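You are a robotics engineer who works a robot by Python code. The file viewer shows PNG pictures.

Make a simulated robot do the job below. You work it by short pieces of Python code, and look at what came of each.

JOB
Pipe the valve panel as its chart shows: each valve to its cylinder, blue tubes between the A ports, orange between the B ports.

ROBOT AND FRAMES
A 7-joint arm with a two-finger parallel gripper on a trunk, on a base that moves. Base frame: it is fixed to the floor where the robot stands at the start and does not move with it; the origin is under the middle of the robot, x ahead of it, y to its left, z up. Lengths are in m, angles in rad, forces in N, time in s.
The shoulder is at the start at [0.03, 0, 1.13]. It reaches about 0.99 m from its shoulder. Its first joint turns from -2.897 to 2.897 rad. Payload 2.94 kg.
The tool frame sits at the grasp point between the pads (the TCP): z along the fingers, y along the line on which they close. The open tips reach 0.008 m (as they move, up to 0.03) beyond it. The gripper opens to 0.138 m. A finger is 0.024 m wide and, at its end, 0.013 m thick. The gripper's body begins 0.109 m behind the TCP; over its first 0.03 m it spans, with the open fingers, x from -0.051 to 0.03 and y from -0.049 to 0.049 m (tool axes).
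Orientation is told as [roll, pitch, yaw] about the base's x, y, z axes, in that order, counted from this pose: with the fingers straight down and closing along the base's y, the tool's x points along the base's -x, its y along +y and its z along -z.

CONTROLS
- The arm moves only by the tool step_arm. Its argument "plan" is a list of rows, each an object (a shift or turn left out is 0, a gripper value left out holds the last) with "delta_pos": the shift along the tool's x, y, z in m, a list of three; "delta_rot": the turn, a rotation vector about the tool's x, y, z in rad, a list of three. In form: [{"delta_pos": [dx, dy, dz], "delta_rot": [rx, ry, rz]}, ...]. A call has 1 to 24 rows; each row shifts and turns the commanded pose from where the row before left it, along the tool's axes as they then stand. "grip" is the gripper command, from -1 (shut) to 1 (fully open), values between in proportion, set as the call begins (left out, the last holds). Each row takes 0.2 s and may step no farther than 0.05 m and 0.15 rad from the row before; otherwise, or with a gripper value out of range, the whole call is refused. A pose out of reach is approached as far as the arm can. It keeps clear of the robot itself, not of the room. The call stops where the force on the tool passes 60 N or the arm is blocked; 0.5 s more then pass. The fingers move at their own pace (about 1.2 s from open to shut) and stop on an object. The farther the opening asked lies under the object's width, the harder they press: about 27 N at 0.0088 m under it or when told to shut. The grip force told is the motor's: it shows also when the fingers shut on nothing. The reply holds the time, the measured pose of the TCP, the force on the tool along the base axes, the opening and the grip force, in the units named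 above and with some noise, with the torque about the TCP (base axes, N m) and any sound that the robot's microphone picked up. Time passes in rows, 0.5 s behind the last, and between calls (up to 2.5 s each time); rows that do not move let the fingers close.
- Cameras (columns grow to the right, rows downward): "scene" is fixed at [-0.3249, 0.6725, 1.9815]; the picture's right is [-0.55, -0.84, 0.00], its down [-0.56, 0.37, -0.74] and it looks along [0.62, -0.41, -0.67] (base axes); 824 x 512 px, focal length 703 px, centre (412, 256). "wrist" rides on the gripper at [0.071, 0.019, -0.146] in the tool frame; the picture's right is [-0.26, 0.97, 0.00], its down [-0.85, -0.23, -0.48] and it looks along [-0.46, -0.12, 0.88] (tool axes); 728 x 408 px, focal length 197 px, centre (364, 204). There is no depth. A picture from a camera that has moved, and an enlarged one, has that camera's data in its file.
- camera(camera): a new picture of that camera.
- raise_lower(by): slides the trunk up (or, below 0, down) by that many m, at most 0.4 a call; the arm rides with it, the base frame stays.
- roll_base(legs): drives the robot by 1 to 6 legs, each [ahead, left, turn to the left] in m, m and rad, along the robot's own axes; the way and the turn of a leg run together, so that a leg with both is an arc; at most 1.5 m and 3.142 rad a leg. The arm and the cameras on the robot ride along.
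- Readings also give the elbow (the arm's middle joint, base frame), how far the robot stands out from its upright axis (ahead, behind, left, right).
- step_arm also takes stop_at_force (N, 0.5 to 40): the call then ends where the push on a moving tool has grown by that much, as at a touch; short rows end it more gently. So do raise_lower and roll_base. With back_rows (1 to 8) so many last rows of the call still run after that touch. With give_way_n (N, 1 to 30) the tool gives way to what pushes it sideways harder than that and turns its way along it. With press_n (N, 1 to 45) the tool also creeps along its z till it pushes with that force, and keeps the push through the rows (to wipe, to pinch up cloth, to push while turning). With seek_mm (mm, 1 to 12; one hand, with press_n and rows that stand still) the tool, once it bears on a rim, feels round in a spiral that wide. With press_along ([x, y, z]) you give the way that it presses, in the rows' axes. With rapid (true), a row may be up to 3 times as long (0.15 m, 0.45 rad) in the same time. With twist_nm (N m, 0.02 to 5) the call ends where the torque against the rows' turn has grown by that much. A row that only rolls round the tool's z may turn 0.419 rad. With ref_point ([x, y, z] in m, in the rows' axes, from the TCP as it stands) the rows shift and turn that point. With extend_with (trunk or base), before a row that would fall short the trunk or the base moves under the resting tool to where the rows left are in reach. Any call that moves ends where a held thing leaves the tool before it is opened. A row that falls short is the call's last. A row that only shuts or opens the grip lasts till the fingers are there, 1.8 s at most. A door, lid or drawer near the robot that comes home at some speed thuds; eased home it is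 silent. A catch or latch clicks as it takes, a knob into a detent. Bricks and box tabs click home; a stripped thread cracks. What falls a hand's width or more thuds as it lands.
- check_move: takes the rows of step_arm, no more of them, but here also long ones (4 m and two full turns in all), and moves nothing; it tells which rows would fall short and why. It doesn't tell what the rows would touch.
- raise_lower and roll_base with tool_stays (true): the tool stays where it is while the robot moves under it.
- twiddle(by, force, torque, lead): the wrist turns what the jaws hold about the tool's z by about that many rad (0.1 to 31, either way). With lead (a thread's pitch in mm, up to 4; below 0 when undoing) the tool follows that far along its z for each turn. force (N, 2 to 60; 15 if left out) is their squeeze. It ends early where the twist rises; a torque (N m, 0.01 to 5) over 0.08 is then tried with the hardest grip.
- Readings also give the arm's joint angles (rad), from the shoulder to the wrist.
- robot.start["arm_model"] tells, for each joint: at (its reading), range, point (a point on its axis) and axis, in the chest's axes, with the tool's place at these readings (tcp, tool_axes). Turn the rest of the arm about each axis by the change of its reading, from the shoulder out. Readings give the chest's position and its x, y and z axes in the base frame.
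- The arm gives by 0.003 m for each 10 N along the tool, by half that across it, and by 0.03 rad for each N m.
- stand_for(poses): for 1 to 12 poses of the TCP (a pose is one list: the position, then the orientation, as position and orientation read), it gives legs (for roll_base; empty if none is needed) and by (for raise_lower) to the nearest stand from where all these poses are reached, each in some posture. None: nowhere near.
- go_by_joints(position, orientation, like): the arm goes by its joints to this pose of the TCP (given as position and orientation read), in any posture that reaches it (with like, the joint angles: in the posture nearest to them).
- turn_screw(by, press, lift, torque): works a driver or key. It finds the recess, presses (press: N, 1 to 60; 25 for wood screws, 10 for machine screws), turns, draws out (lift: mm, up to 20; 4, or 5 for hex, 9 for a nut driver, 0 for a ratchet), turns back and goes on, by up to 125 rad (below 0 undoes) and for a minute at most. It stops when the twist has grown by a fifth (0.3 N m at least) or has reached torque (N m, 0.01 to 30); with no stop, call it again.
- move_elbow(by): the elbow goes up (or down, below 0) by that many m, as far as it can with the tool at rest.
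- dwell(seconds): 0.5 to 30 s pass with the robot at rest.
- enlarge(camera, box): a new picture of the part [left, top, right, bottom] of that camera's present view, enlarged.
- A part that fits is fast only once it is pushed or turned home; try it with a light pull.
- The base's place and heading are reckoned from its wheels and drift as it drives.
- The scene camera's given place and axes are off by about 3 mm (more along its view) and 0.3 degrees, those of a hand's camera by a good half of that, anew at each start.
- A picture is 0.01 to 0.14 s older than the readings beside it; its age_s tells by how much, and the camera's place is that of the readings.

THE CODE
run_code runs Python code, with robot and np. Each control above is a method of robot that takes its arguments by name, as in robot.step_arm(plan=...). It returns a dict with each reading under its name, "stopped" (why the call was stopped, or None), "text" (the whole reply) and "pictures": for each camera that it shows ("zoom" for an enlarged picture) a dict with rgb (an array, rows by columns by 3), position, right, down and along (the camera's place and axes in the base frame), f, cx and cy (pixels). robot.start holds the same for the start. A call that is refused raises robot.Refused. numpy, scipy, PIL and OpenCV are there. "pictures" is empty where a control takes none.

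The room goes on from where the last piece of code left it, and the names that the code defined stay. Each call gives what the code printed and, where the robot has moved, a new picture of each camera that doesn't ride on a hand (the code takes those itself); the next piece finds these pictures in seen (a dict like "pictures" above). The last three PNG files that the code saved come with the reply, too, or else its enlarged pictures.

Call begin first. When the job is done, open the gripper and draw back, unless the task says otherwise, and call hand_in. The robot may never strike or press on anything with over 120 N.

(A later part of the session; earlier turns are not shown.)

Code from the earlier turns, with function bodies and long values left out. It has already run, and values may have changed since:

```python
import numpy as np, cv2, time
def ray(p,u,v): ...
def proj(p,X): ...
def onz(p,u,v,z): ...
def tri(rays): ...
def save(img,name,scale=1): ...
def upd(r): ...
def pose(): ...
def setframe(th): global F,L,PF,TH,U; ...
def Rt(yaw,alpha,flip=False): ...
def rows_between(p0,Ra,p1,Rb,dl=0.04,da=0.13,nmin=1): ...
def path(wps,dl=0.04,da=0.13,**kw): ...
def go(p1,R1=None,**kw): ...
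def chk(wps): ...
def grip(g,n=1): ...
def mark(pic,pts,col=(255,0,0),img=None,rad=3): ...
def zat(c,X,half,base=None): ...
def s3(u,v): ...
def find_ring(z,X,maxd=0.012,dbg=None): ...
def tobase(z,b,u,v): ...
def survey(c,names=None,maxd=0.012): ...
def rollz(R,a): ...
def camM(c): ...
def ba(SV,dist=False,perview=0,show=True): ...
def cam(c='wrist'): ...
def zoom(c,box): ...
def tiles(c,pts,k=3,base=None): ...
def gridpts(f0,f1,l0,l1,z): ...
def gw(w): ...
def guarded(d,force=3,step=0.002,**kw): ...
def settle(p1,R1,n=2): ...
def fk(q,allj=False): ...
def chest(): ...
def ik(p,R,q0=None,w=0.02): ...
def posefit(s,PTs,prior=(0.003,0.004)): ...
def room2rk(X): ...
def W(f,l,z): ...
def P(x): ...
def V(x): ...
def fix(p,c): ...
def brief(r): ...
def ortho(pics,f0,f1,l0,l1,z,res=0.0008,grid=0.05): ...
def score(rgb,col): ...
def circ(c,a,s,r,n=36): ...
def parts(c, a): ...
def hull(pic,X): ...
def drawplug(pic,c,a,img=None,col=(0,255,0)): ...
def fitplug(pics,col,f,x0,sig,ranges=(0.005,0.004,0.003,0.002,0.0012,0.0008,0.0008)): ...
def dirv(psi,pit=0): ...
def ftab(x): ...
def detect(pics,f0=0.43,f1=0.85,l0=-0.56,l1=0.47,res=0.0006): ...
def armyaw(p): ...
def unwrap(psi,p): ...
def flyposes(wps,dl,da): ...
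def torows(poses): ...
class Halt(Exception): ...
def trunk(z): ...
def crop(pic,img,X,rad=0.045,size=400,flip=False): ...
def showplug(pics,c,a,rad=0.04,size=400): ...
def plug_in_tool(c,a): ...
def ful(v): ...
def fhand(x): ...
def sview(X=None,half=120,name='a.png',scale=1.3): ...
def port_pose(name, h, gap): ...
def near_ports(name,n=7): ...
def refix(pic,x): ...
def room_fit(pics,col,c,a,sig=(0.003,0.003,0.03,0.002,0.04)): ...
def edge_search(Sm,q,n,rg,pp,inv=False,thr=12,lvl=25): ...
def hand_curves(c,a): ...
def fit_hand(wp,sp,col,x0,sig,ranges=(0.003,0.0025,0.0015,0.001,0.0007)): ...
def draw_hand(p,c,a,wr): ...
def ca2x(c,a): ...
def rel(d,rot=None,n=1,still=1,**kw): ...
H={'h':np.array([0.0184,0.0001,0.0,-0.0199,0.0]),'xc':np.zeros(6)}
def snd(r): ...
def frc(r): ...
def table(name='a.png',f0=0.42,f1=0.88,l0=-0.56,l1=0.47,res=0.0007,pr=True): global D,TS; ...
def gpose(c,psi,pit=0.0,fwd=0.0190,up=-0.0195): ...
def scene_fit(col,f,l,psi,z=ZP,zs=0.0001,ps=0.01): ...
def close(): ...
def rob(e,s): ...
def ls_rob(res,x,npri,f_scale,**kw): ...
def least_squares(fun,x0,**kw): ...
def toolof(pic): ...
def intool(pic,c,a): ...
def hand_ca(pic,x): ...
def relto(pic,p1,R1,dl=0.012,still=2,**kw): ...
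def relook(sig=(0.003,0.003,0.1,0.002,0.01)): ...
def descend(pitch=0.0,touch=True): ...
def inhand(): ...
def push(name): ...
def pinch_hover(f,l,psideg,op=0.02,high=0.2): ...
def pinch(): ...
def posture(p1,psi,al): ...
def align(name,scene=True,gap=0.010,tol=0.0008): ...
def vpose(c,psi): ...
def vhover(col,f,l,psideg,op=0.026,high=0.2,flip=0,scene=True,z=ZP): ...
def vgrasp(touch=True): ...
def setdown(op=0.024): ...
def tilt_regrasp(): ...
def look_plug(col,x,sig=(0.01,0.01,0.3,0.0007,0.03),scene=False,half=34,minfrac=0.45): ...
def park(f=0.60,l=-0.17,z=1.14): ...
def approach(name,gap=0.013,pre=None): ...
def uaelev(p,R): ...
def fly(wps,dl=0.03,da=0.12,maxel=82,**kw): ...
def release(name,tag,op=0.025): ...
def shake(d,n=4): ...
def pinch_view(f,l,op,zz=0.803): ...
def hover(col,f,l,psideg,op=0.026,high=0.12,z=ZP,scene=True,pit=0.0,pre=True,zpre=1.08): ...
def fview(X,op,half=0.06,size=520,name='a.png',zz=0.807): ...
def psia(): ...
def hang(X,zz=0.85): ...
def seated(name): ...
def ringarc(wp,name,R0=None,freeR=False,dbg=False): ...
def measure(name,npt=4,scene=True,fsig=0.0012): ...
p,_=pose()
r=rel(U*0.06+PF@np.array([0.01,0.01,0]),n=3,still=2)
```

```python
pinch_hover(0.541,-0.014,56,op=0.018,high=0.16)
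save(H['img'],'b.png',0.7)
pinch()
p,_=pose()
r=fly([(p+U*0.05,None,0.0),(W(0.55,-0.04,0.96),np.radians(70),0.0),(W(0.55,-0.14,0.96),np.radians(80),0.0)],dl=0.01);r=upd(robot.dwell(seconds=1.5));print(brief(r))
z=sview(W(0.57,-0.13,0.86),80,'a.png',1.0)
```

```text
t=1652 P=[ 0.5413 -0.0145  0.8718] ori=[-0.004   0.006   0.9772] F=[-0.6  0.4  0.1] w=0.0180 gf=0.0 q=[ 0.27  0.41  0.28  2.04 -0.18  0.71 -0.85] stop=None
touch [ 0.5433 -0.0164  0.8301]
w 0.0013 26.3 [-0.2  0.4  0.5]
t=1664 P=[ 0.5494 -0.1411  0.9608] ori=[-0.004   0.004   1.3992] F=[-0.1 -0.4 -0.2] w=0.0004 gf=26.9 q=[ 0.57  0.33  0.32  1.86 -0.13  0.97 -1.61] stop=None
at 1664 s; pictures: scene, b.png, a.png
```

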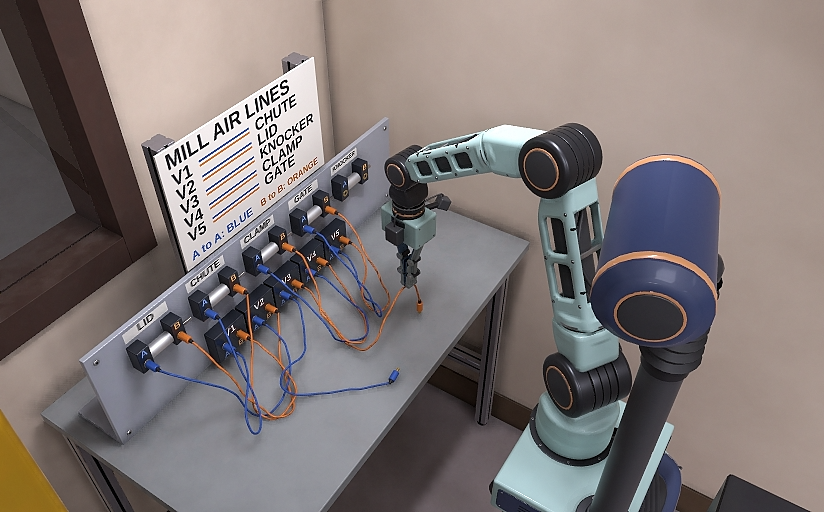

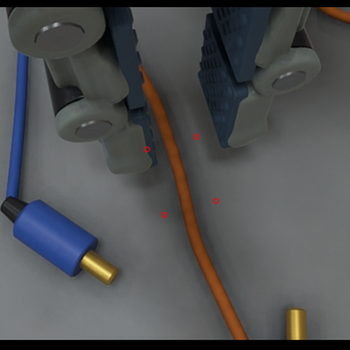

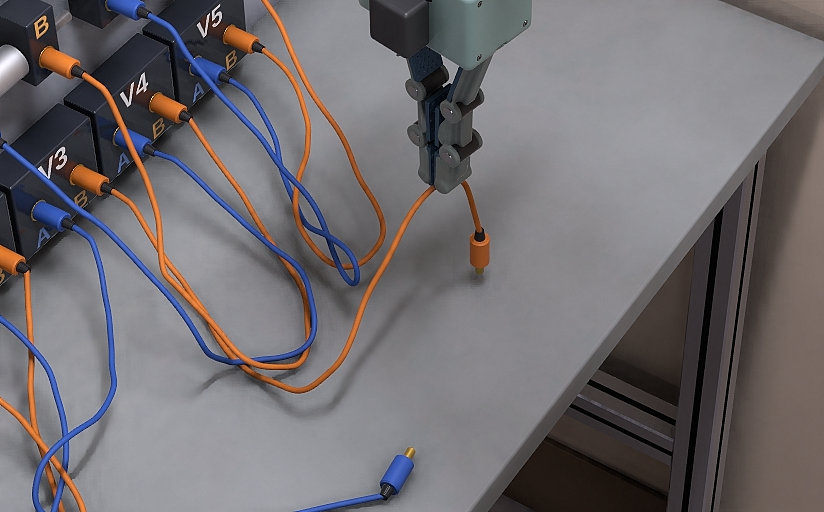

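```python
r=fly([(W(0.55,-0.125,0.945),None,0.0),(W(0.55,-0.085,0.90),None,0.0),(W(0.55,-0.055,0.845),None,0.0)],dl=0.007)
setdown(op=0.02)
r=rel(U*0.03,n=3,still=2)
z=sview(W(0.57,-0.08,0.82),70,'a.png',1.0)
```

```text
set down touch [ 0.5469 -0.0523  0.8305]
at 1676 s; pictures: scene, a.png
```

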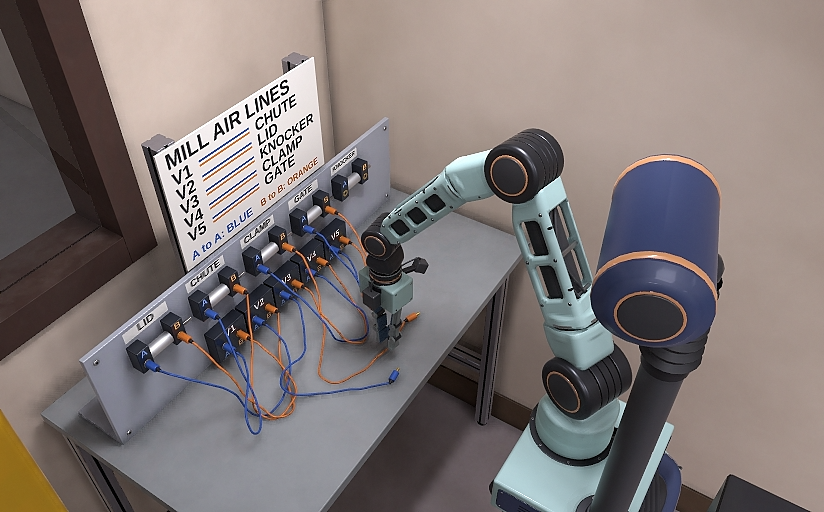

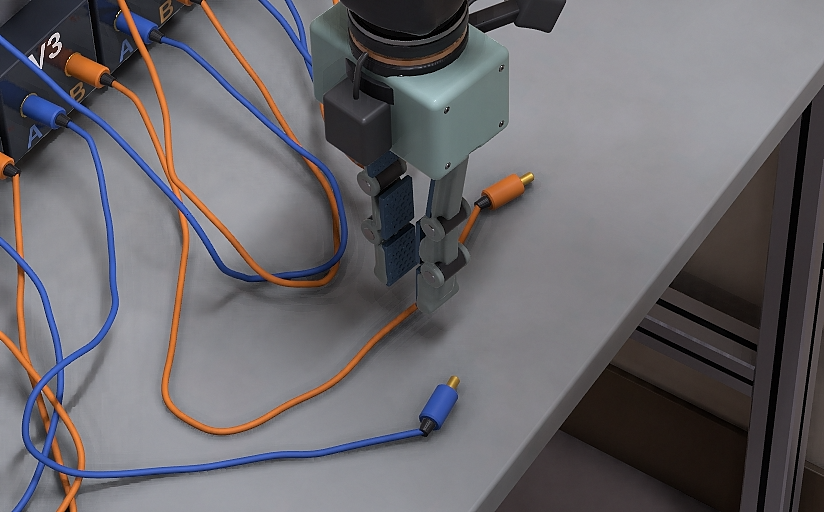

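```python
fly([(W(0.56,-0.07,1.0),None,0.0),(W(0.60,-0.25,1.16),0,0.2)])
table(l0=-0.40,l1=0.20,f0=0.44,f1=0.86,res=0.0006)
```

```text
b 0.500 -0.006 -83; o 0.844 -0.014 -18; o 0.844 0.081 -10; o 0.844 -0.108 -14; o 0.843 -0.202 -16; o 0.843 -0.296 -19; o 0.558 -0.165 -112
at 1679 s; pictures: scene, a.png
```

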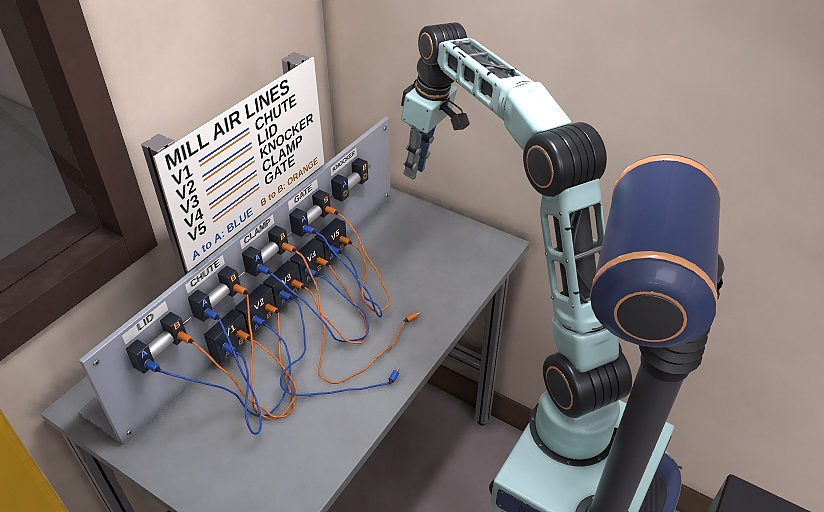

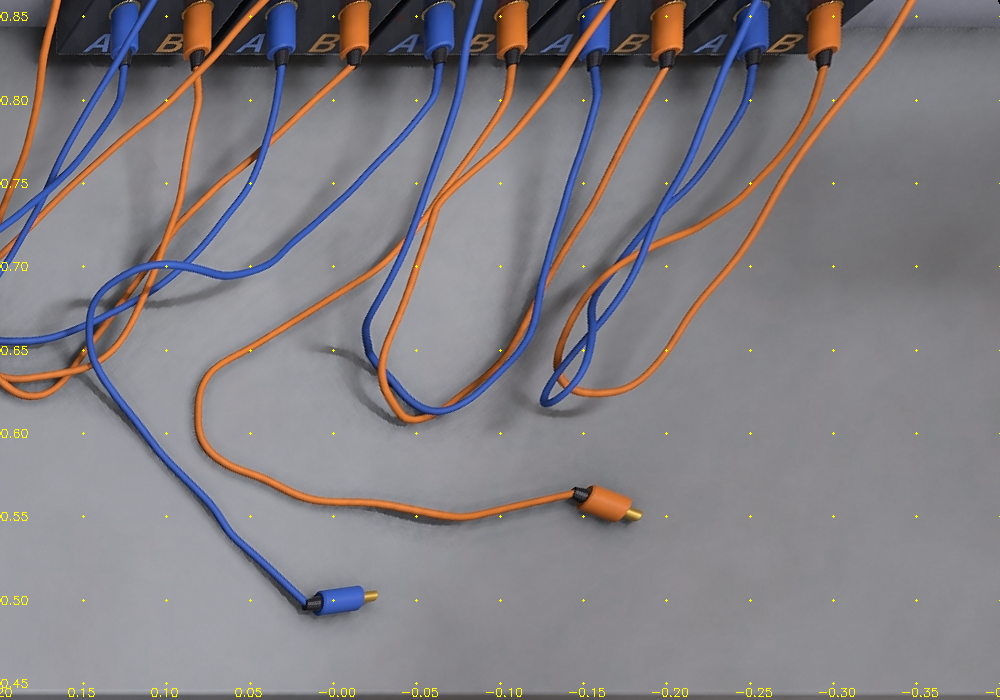

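```python
r=upd(robot.raise_lower(by=float(1.04-chest()[0][2]),tool_stays=True))
hover('o',0.558,-0.165,-112)
i1=H['img']
descend()
save(np.hstack([i1[:,:420],H['img'][:,:840]]),'a.png',0.85)
```

```text
scene plug [ 0.558  -0.1622  0.8068] psi -109.6 pitch -0.5 err 0.07 frac 0.96
t=1686 P=[ 0.5615 -0.1454  0.8717] ori=[ 0.001  -0.788  -1.9168] F=[ 0.5 -0.1  0.7] w=0.0263 gf=0.0 q=[-0.23  0.68 -0.2   1.74 -0.65  1.17  2.36] stop=None
plug [ 0.5561 -0.1616  0.8095] psi -110.1 pitch -0.4 err 0.09 frac 0.77
plug [ 0.5578 -0.1584  0.8098] psi -110.5 pitch -0.5 err 0.06 frac 0.90
plug [ 0.5581 -0.1584  0.81  ] psi -110.7 pitch -0.5 err 0.05 frac 0.72
touch in tool [ 19.9  -0.8 -19.6] [ 1.     0.    -0.011]
at 1692 s; pictures: scene, a.png
```

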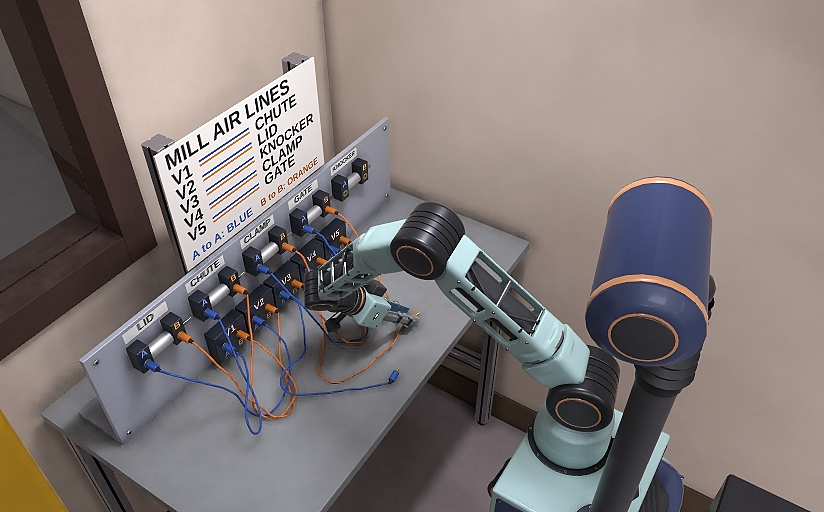

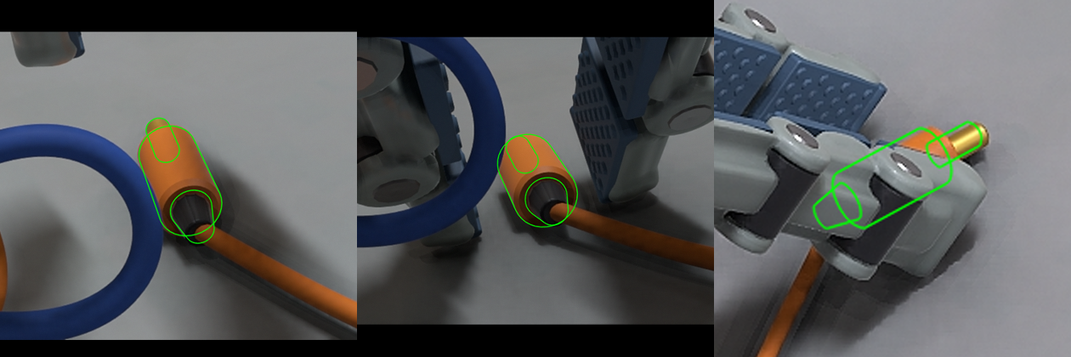

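```python
close()
p,_=pose()
r=fly([(p+U*0.015,None,None),(W(0.53,-0.17,0.86),np.radians(-100),0.7)],dl=0.008,stop_at_force=4)
im=inhand();save(im,'b.png',0.6)
r=fly([(W(0.53,-0.27,0.85),np.radians(-90),0.55),(W(0.56,-0.36,0.85),np.radians(-70),0.5)],dl=0.01,stop_at_force=4);r=upd(robot.dwell(seconds=0.5));print(brief(r))
z=sview(W(0.66,-0.17,0.86),100,'a.png',1.1)
```

```text
closed w=0.0131 gf=26.2 F=[ 0.  -0.3  0.1]
in hand [ 19.9   0.3 -19.5] [ 1.    -0.016  0.013] {'front': 23, 'rel': 21, 'pin': 0}
t=1705 P=[ 0.5595 -0.3571  0.8518] ori=[-0.003  -0.505  -1.2218] F=[-0.6  0.2 -0.7] w=0.0131 gf=26.8 q=[ 0.44  0.52 -0.11  1.92 -0.73  0.4   1.33] stop=None
at 1705 s; pictures: scene, b.png, a.png
```

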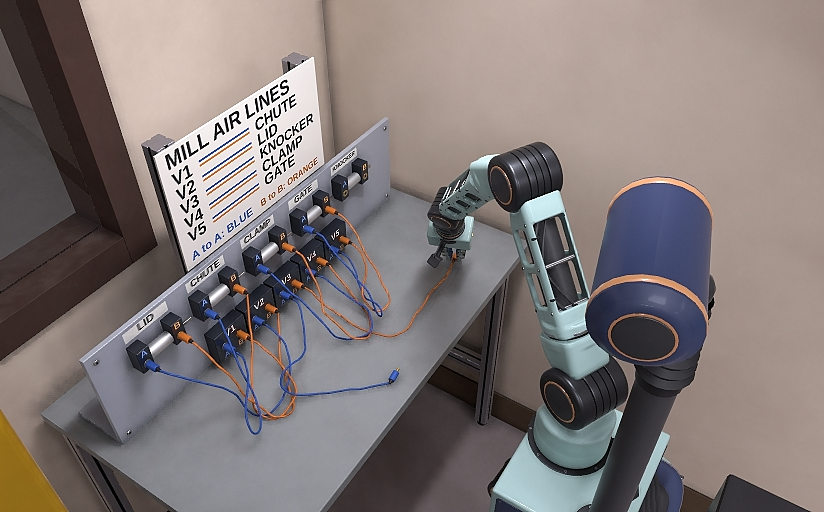

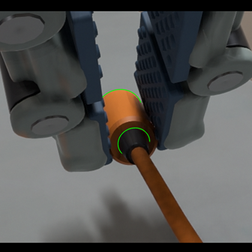

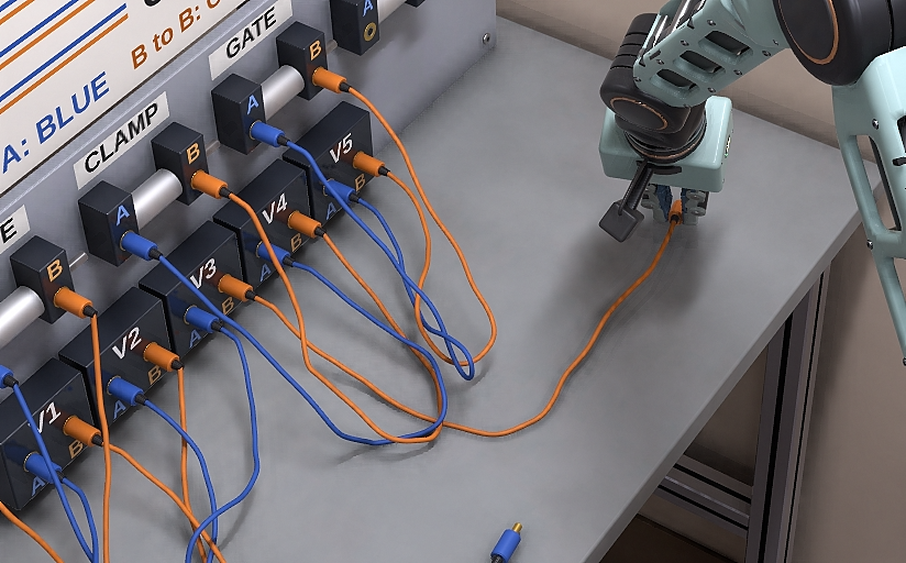

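```python
r=fly([(W(0.62,-0.44,0.85),np.radians(-65),0.5),(W(0.71,-0.46,0.85),np.radians(-60),0.5)],dl=0.01,stop_at_force=3);r=upd(robot.dwell(seconds=0.5));print(brief(r))
z=sview(W(0.68,-0.2,0.86),100,'a.png',1.1)
```

```text
t=1714 P=[ 0.7096 -0.4597  0.8481] ori=[ 0.004  -0.491  -1.0538] F=[-0.2 -0.4 -1.2] w=0.0131 gf=26.9 q=[ 0.68  0.94  0.19  1.15 -0.57  0.68  0.82] stop=None
at 1714 s; pictures: scene, a.png
```

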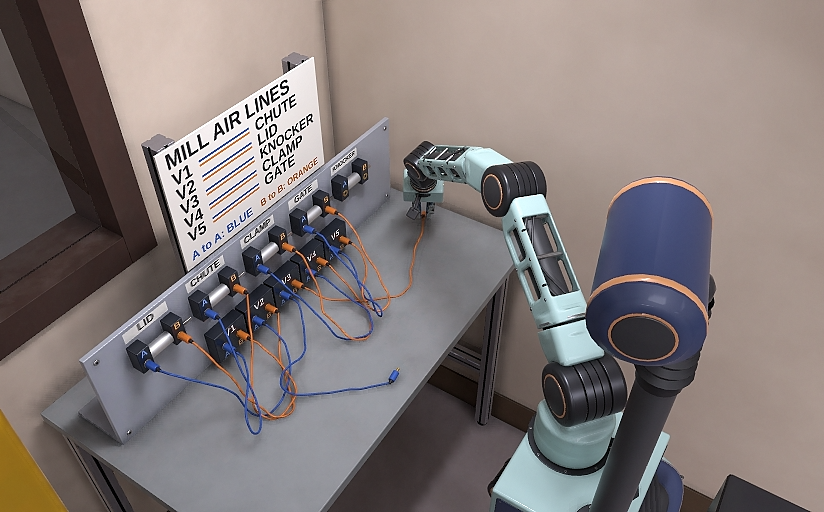

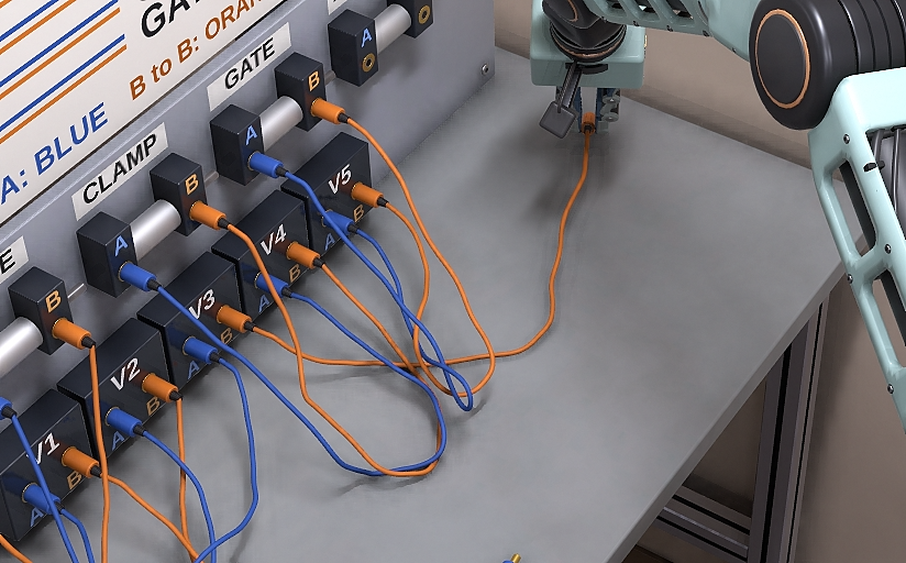

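```python
r=fly([(W(0.70,-0.41,0.94),np.radians(-30),0.55),(W(0.705,-0.365,1.03),0,0.65)],dl=0.012,stop_at_force=4);print(brief(r))
r=upd(robot.raise_lower(by=float(0.98-chest()[0][2]),tool_stays=True))
approach('KNOCKERB');align('KNOCKERB')
save(H['img'],'a.png',0.85);z=sview(W(0.70,-0.25,0.88),90,'b.png',1.0)
```

```text
t=1722 P=[ 0.7052 -0.3675  1.0313] ori=[-0.003  -0.65    0.0022] F=[-0.9  0.3  0.4] w=0.0131 gf=26.6 q=[ 1.31  0.76  1.02  1.35 -0.38  0.76 -0.43] stop=None
t=1728 P=[ 0.7553 -0.3611  0.998 ] ori=[ 0.008  -0.783  -0.0038] F=[0.  0.1 0.4] w=0.0131 gf=27.0 q=[ 1.24  0.81  1.03  1.28 -0.36  0.67 -0.44] stop=None
KNOCKERB arc 26 100 camoff [ 0.   0.8 -1.4] {'front': 24, 'rel': 23, 'pin': 30} tip-port mm [-14.3  -1.9   0.7] yaw/pitch -0.018 0.021 in hand [ 20.4   0.3 -19.7]
KNOCKERB arc 30 116 camoff [ 0.1 -0.5 -0.7] {'front': 24, 'rel': 23, 'pin': 30} tip-port mm [-9.6 -0.5 -0.5] yaw/pitch -0.018 0.021 in hand [ 20.5   0.3 -19.8]
at 1729 s; pictures: scene, a.png, b.png
```

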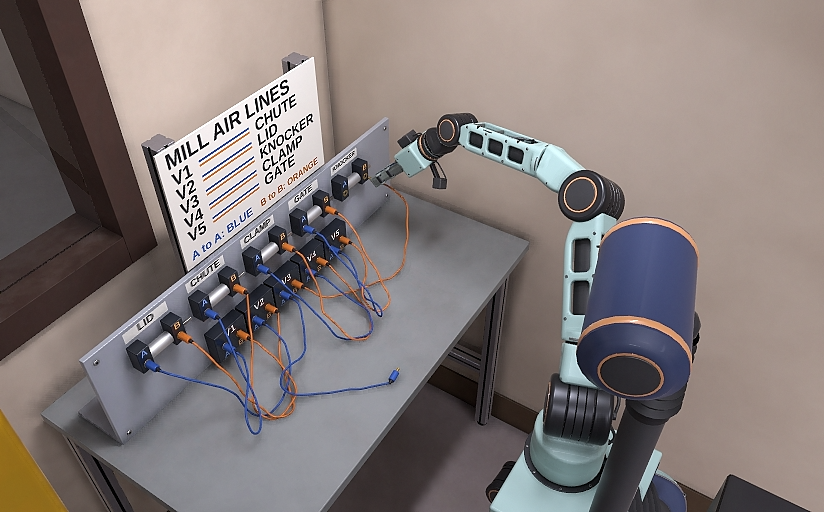

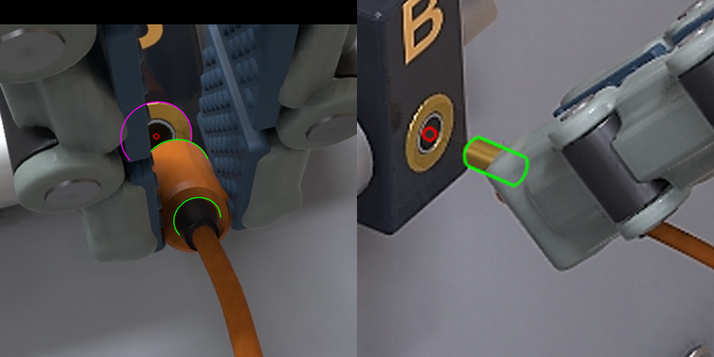

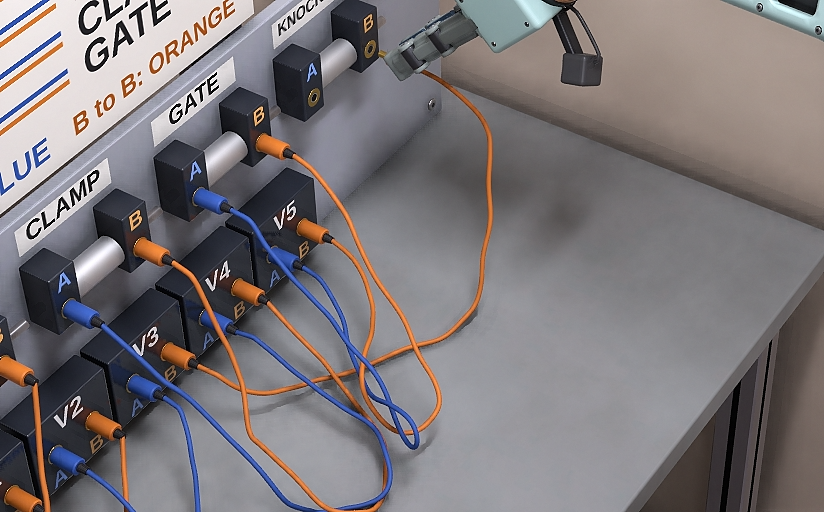

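```python
r=rel(PF@np.array([0,0.0005,0.0007]),still=1);print('elbow',P(r['elbow']))
push('KNOCKERB');save(seated('KNOCKERB'),'b.png',0.6)
release('KNOCKERB','O2');park();table(l0=-0.50,l1=0.25)
```

```text
elbow [ 0.2365 -0.2497  1.2149]
769:[0, 0, 0] 772:[0, 0, 1] 772:[-2, -1, 2] 774:[-4, 0, 1] 776:[-6, 0, 2] 777:[-8, 1, 1] 777:[-10, 0, 1] 780:[-10, 0, 1] 781:[-9, -1, 0]* 781:[-12, 0, 1] 783:[-16, -1, 1] snap True cmd depth 18
pull 782:[0, -2, 1] 781:[0, -2, 1] 781:[3, -4, 0] 781:[5, -3, -1] w 0.0131
released [ 0.1 -0.1 -0.8]
posture t=1751 P=[ 0.6    -0.1701  1.1389] ori=[-0.002  -0.351  -0.0058] F=[ 0.1 -0.8  0.4] w=0.0252 gf=0.0 q=[ 0.48  0.12  0.09  1.38  0.13  1.32 -0.41] stop=None
b 0.500 -0.006 -83; o 0.844 0.081 -9; o 0.844 -0.013 -23; o 0.844 -0.108 -19; o 0.843 -0.202 -14; o 0.843 -0.296 -20
at 1751 s; pictures: scene, b.png, a.png
```

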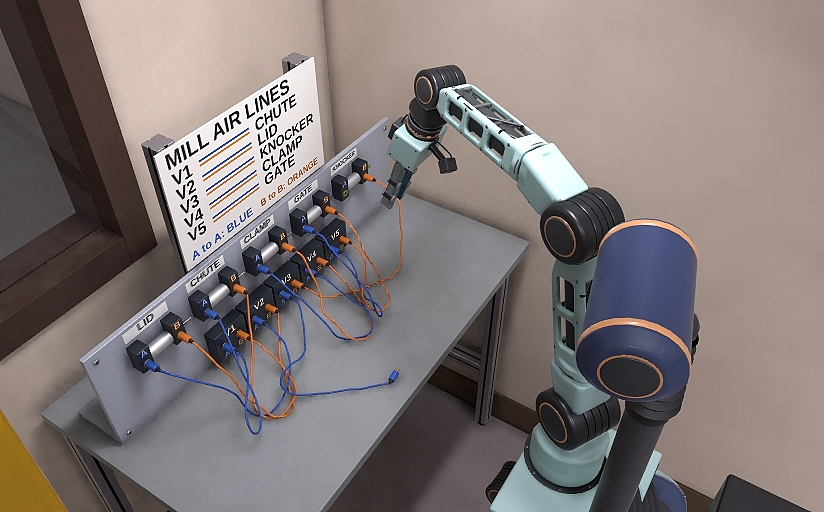

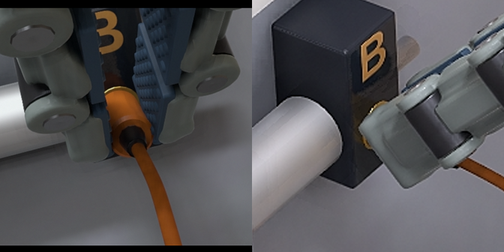

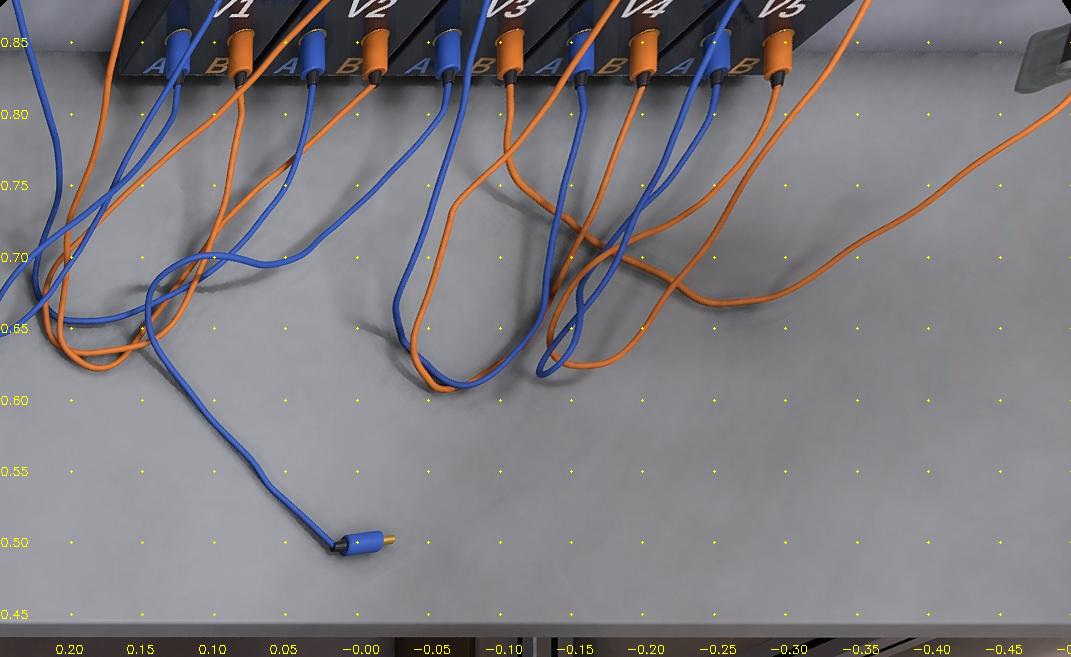

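```python
trunk(1.06)
hover('b',0.500,-0.006,-83)
i1=H['img']
descend()
save(np.hstack([i1[:,:420],H['img'][:,:840]]),'a.png',0.85)
```

```text
scene plug [ 0.4996 -0.0027  0.8068] psi -82.0 pitch -0.4 err 0.11 frac 0.95
t=1758 P=[0.496  0.0168 0.873 ] ori=[-0.004  -0.785  -1.4238] F=[ 0.3 -0.   0.6] w=0.0252 gf=0.1 q=[-0.45  0.52  0.1   2.12 -0.89  1.09  2.64] stop=None
plug [0.4986 0.0001 0.8081] psi -82.4 pitch -0.7 err 0.06 frac 0.90
plug [ 0.4991 -0.0002  0.8081] psi -82.2 pitch -0.6 err 0.02 frac 0.81
plug [ 0.4998 -0.0014  0.8093] psi -82.0 pitch -0.5 err 0.01 frac 0.74
touch in tool [ 18.6  -0.7 -20.5] [ 1.     0.005 -0.006]
plug [ 0.4995 -0.0018  0.8091] psi -82.0 pitch -0.4 err 0.02 frac 0.64
adjusted [ 20.4  -0.7 -20.6] [ 1.     0.005 -0.008]
at 1765 s; pictures: scene, a.png
```

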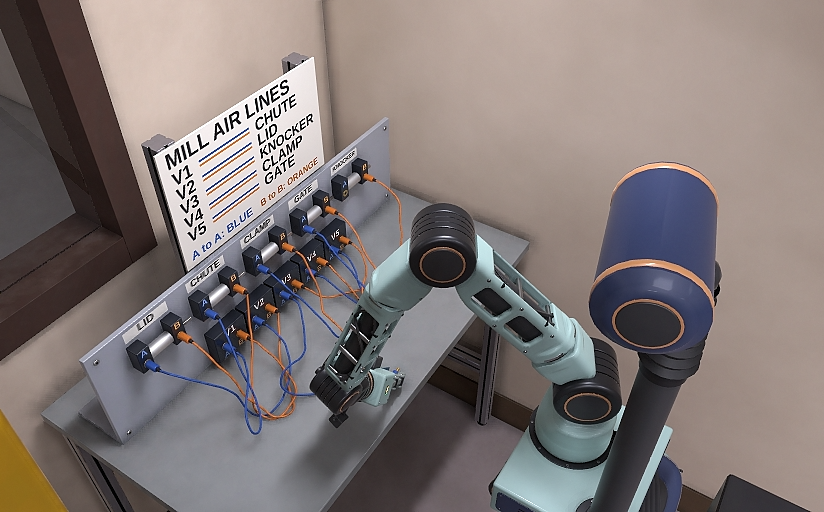

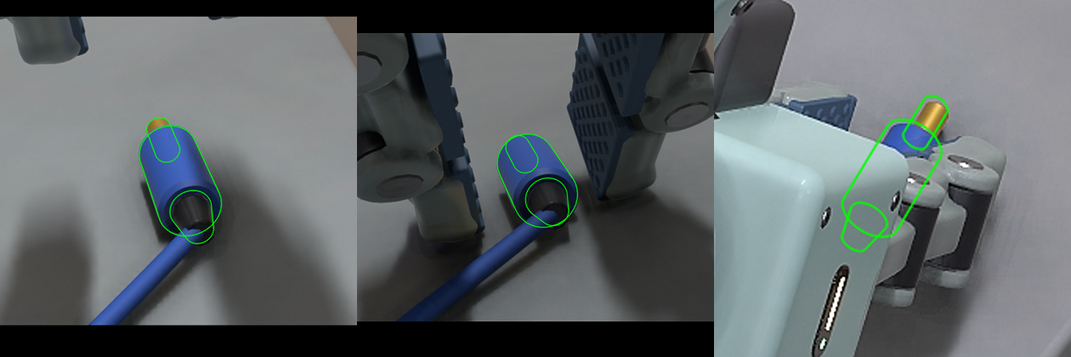

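```python
a=ftab(H['x'])[1];rel(U*0.001,still=0);rel(-a*0.001,still=0);rel(-U*0.001,still=2)
ct,at=relook();print(np.round(ct*1e3,1))
close()
r=rel(U*0.02,n=2,still=2)
im=inhand();save(im,'b.png',0.6)
r=fly([(W(0.505,-0.15,0.85),np.radians(-90),0.6),(W(0.53,-0.29,0.85),np.radians(-85),0.5)],dl=0.01,stop_at_force=3);r=upd(robot.dwell(seconds=0.5));print(brief(r))
z=sview(W(0.66,-0.14,0.86),100,'a.png',1.1)
```

```text
plug [ 0.4996 -0.0015  0.8079] psi -82.1 pitch -0.4 err 0.01 frac 0.70
[ 20.4   0.2 -20.5]
closed w=0.0131 gf=27.3 F=[-0.2 -0.3  0. ]
in hand [ 20.5   1.  -20. ] [ 0.998 -0.009 -0.058] {'front': 22, 'rel': 15, 'pin': 0}
t=1784 P=[ 0.5329 -0.2906  0.8488] ori=[ 0.004  -0.502  -1.4908] F=[ 0.  -0.4 -0.2] w=0.0131 gf=27.1 q=[ 0.31  0.51 -0.08  2.03 -0.88  0.54  1.86] stop=None
at 1784 s; pictures: scene, b.png, a.png
```

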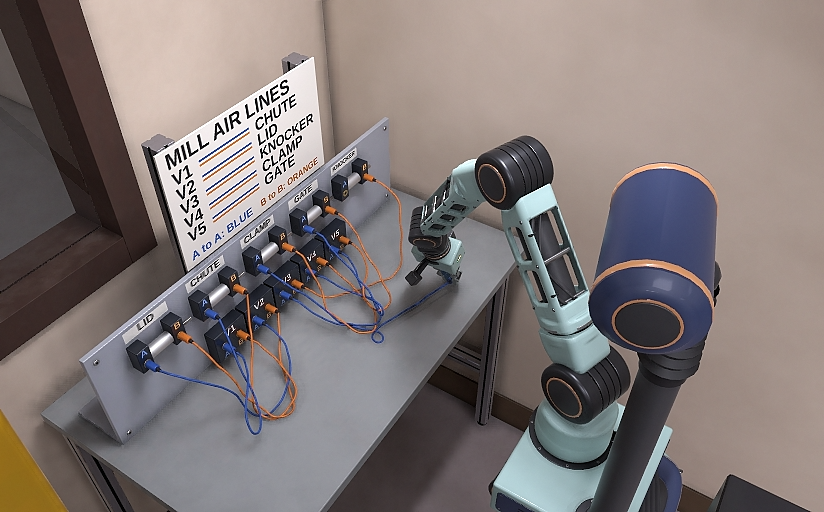

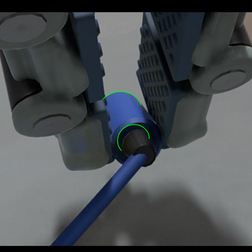

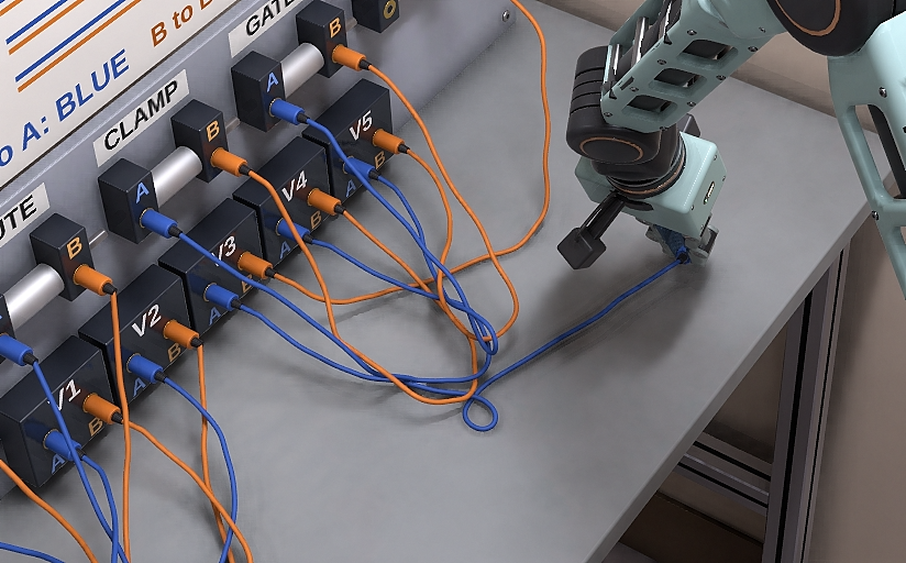

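```python
zs=zat('scene',W(0.60,-0.07,0.82),43)
save(zs['rgb'],'a.png',1.2)
```

```text
at 1784 s; pictures: a.png
```

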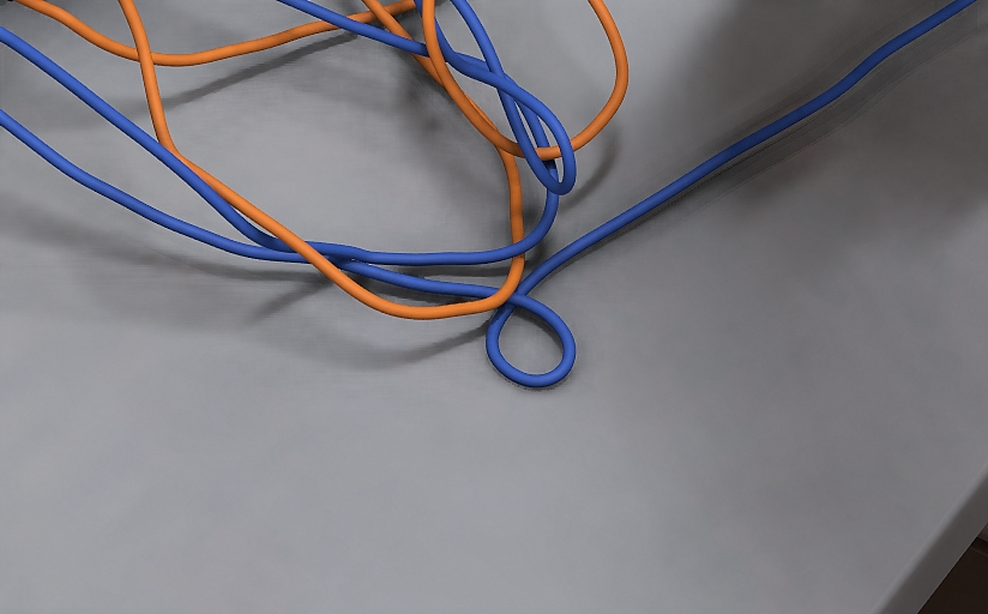

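```python
r=fly([(W(0.52,-0.22,0.95),np.radians(-90),0.35),(W(0.56,-0.08,1.06),np.radians(-90),0.15)],dl=0.012,stop_at_force=3);r=upd(robot.dwell(seconds=1));print(brief(r))
b=cam();zw=zat('wrist',W(0.60,-0.06,0.85),110,b);zs=zat('scene',W(0.62,-0.06,0.88),62)
save(np.hstack([zw['rgb'][::-1,::-1],zs['rgb'][50:458]]),'a.png')
```

```text
t=1798 P=[ 0.5602 -0.0784  1.0613] ori=[ 0.     -0.147  -1.5718] F=[ 0.3 -0.3 -0.7] w=0.0131 gf=26.9 q=[ 0.26  0.19  0.2   1.7  -0.2   1.25  1.57] stop=None
at 1798 s; pictures: scene, a.png
```

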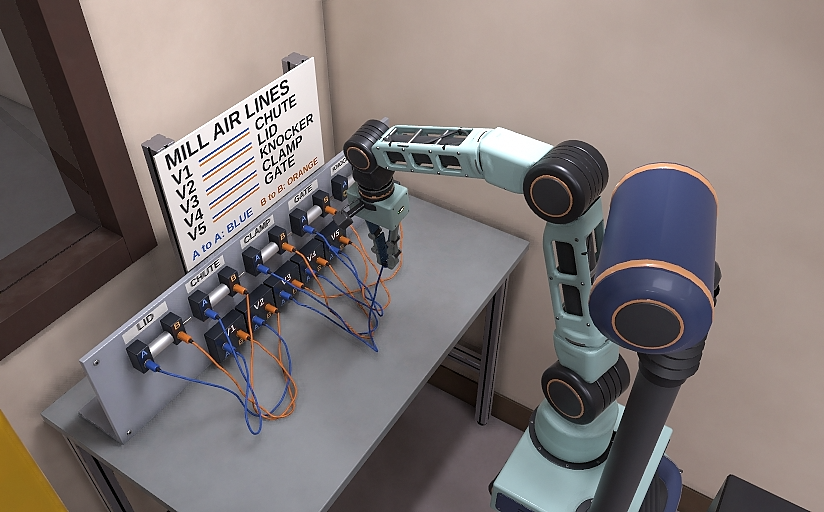

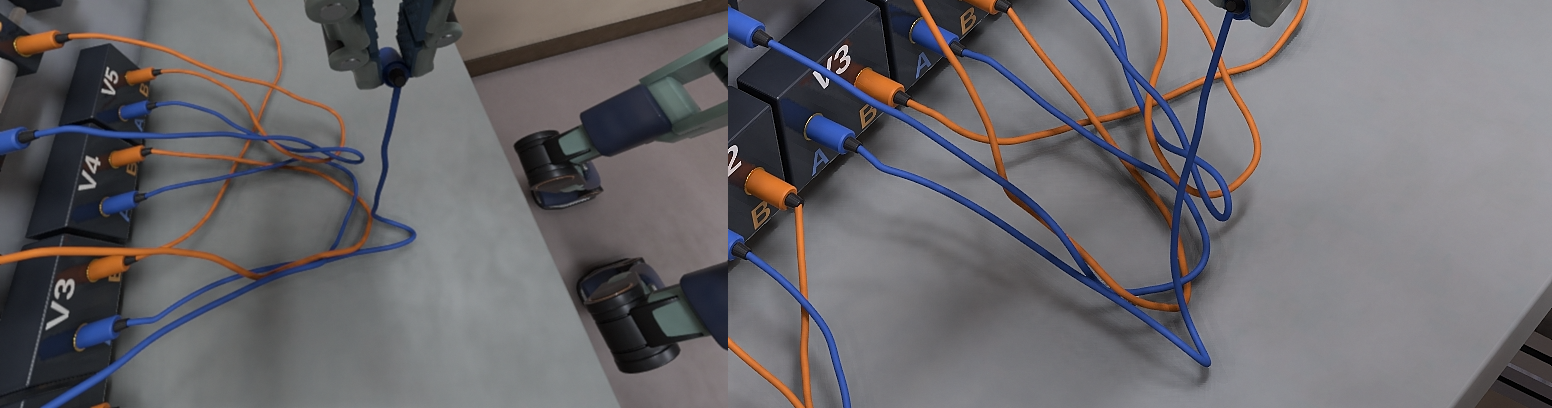

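```python
r=fly([(W(0.53,-0.18,1.02),np.radians(-90),0.2),(W(0.52,-0.30,0.97),np.radians(-85),0.3)],dl=0.012,stop_at_force=3);r=upd(robot.dwell(seconds=1));print(brief(r))
b=cam();zw=zat('wrist',W(0.62,-0.14,0.85),130,b);zs=zat('scene',W(0.64,-0.14,0.88),72)
save(np.hstack([zw['rgb'][::-1,::-1],zs['rgb'][50:458]]),'a.png')
```

```text
t=1809 P=[ 0.5201 -0.3018  0.9709] ori=[-0.005  -0.303  -1.4828] F=[ 0.   0.8 -1. ] w=0.0131 gf=27.0 q=[ 0.56  0.3   0.06  1.84 -0.36  0.86  1.2 ] stop=None
at 1809 s; pictures: scene, a.png
```

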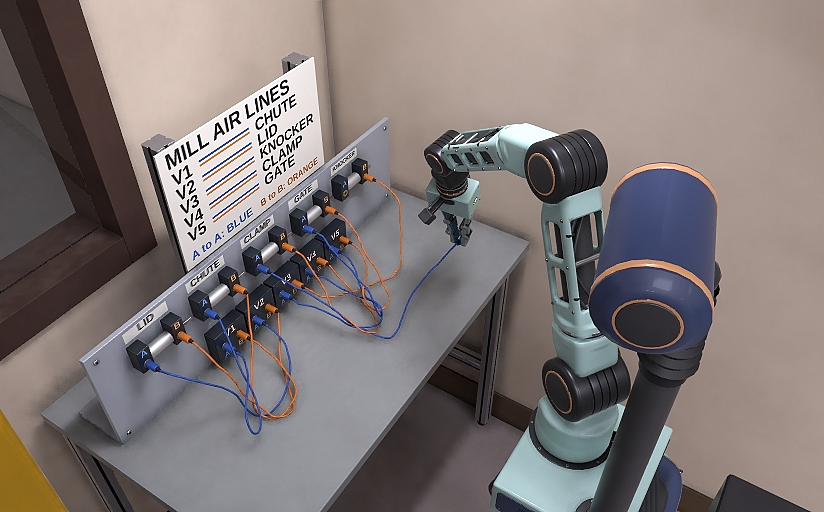

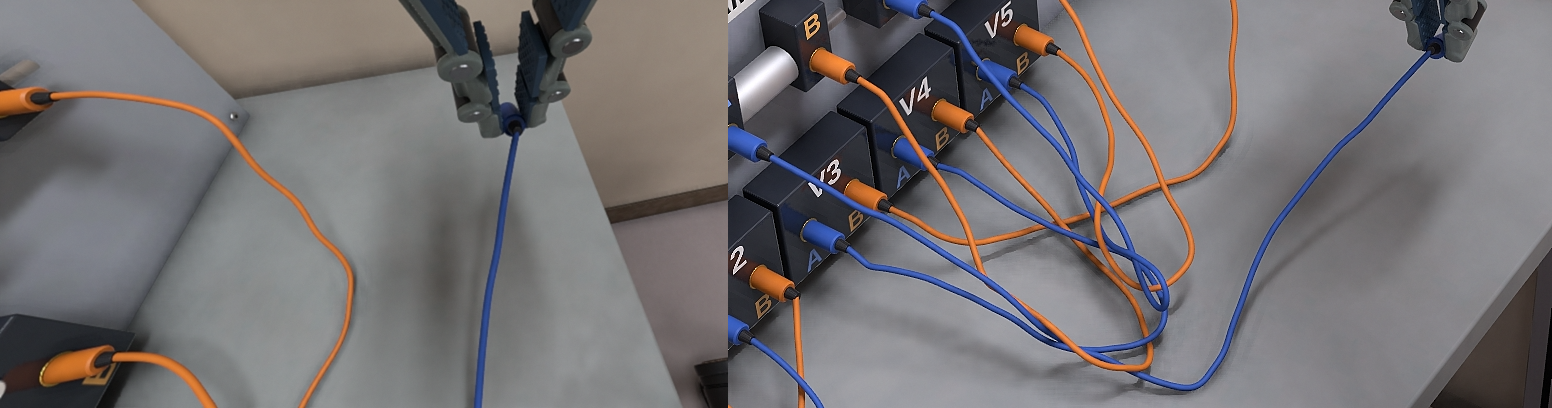

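```python
r=fly([(W(0.54,-0.36,0.86),np.radians(-75),0.45),(W(0.60,-0.44,0.85),np.radians(-65),0.45),(W(0.655,-0.465,0.85),np.radians(-60),0.45)],dl=0.01,stop_at_force=3);r=upd(robot.dwell(seconds=0.5));print(brief(r))
z=sview(W(0.68,-0.2,0.86),100,'a.png',1.1)
```

```text
t=1822 P=[ 0.6545 -0.4663  0.8493] ori=[-0.008  -0.447  -1.0488] F=[ 0.7  0.1 -0.5] w=0.0131 gf=26.4 q=[ 0.77  0.87  0.21  1.33 -0.6   0.61  0.81] stop=None
at 1822 s; pictures: scene, a.png
```

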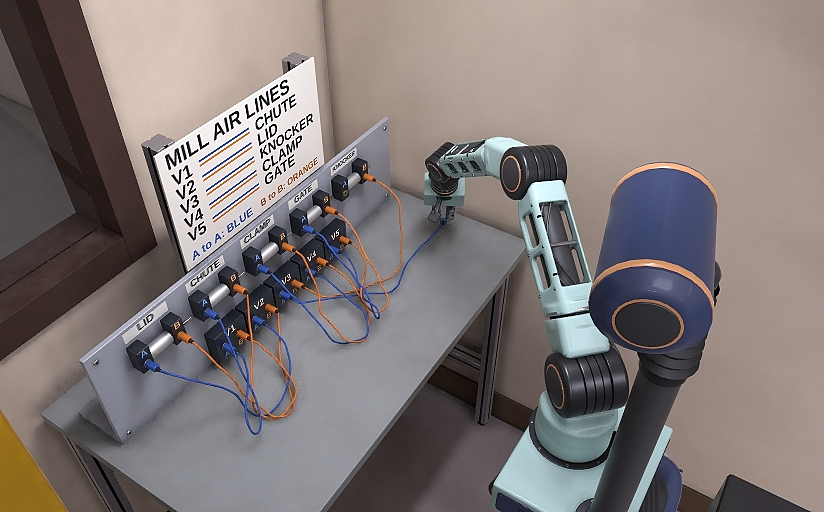

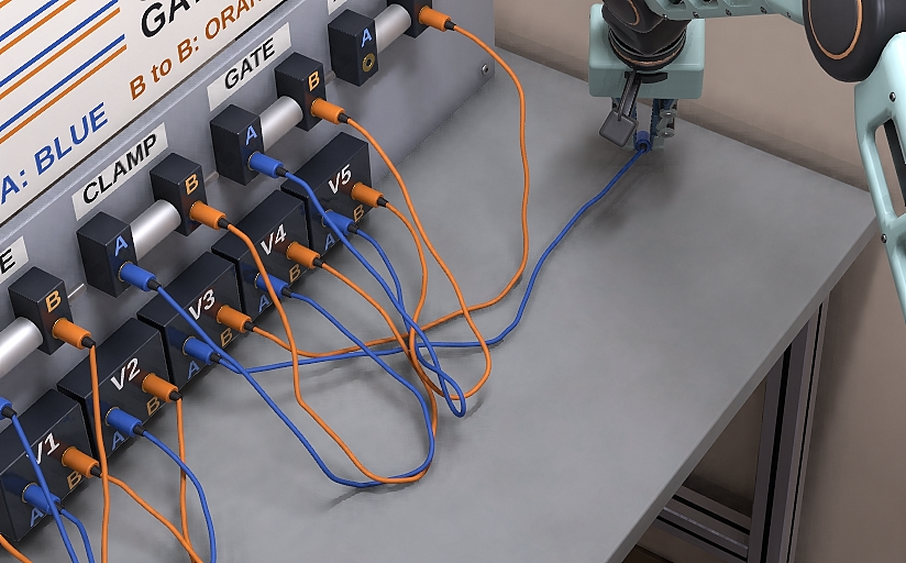

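```python
r=fly([(W(0.63,-0.42,0.96),np.radians(-40),0.45),(W(0.65,-0.34,1.05),np.radians(-15),0.5),(W(0.70,-0.283,1.05),0,0.62)],dl=0.012,stop_at_force=4);print(brief(r))
r=upd(robot.raise_lower(by=float(0.98-chest()[0][2]),tool_stays=True))
H['h'][0]=0.019
approach('KNOCKERA');align('KNOCKERA')
save(H['img'],'a.png',0.85);z=sview(W(0.70,-0.2,0.88),90,'b.png',1.0)
```

```text
t=1836 P=[ 0.701  -0.2838  1.0472] ori=[-0.001  -0.622   0.0092] F=[-0.6  1.3 -0.3] w=0.0126 gf=27.4 q=[ 1.26  0.59  0.97  1.57 -0.3   0.65 -0.34] stop=None
t=1842 P=[ 0.7587 -0.2768  0.998 ] ori=[-0.011  -0.782   0.0072] F=[ 0.3 -0.1 -0.1] w=0.0126 gf=27.2 q=[ 1.18  0.63  0.96  1.5  -0.3   0.52 -0.33] stop=None
KNOCKERA arc 34 132 camoff [ 0.2  0.6 -1.1] {'front': 23, 'rel': 30, 'pin': 24} tip-port mm [-13.5   1.9   0.6] yaw/pitch 0.005 0.014 in hand [ 19.5   0.5 -20.3]
KNOCKERA arc 24 92 camoff [ 0.1 -0.4  0.5] {'front': 23, 'rel': 30, 'pin': 24} tip-port mm [-9.8 -1.2  0.2] yaw/pitch 0.002 0.011 in hand [ 18.6   0.6 -20. ]
KNOCKERA arc 29 112 camoff [ 0.1 -0.2 -0. ] {'front': 23, 'rel': 30, 'pin': 24} tip-port mm [-9.3  0.2  0. ] yaw/pitch 0.003 0.010 in hand [ 18.6   0.6 -20. ]
at 1843 s; pictures: scene, a.png, b.png
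```

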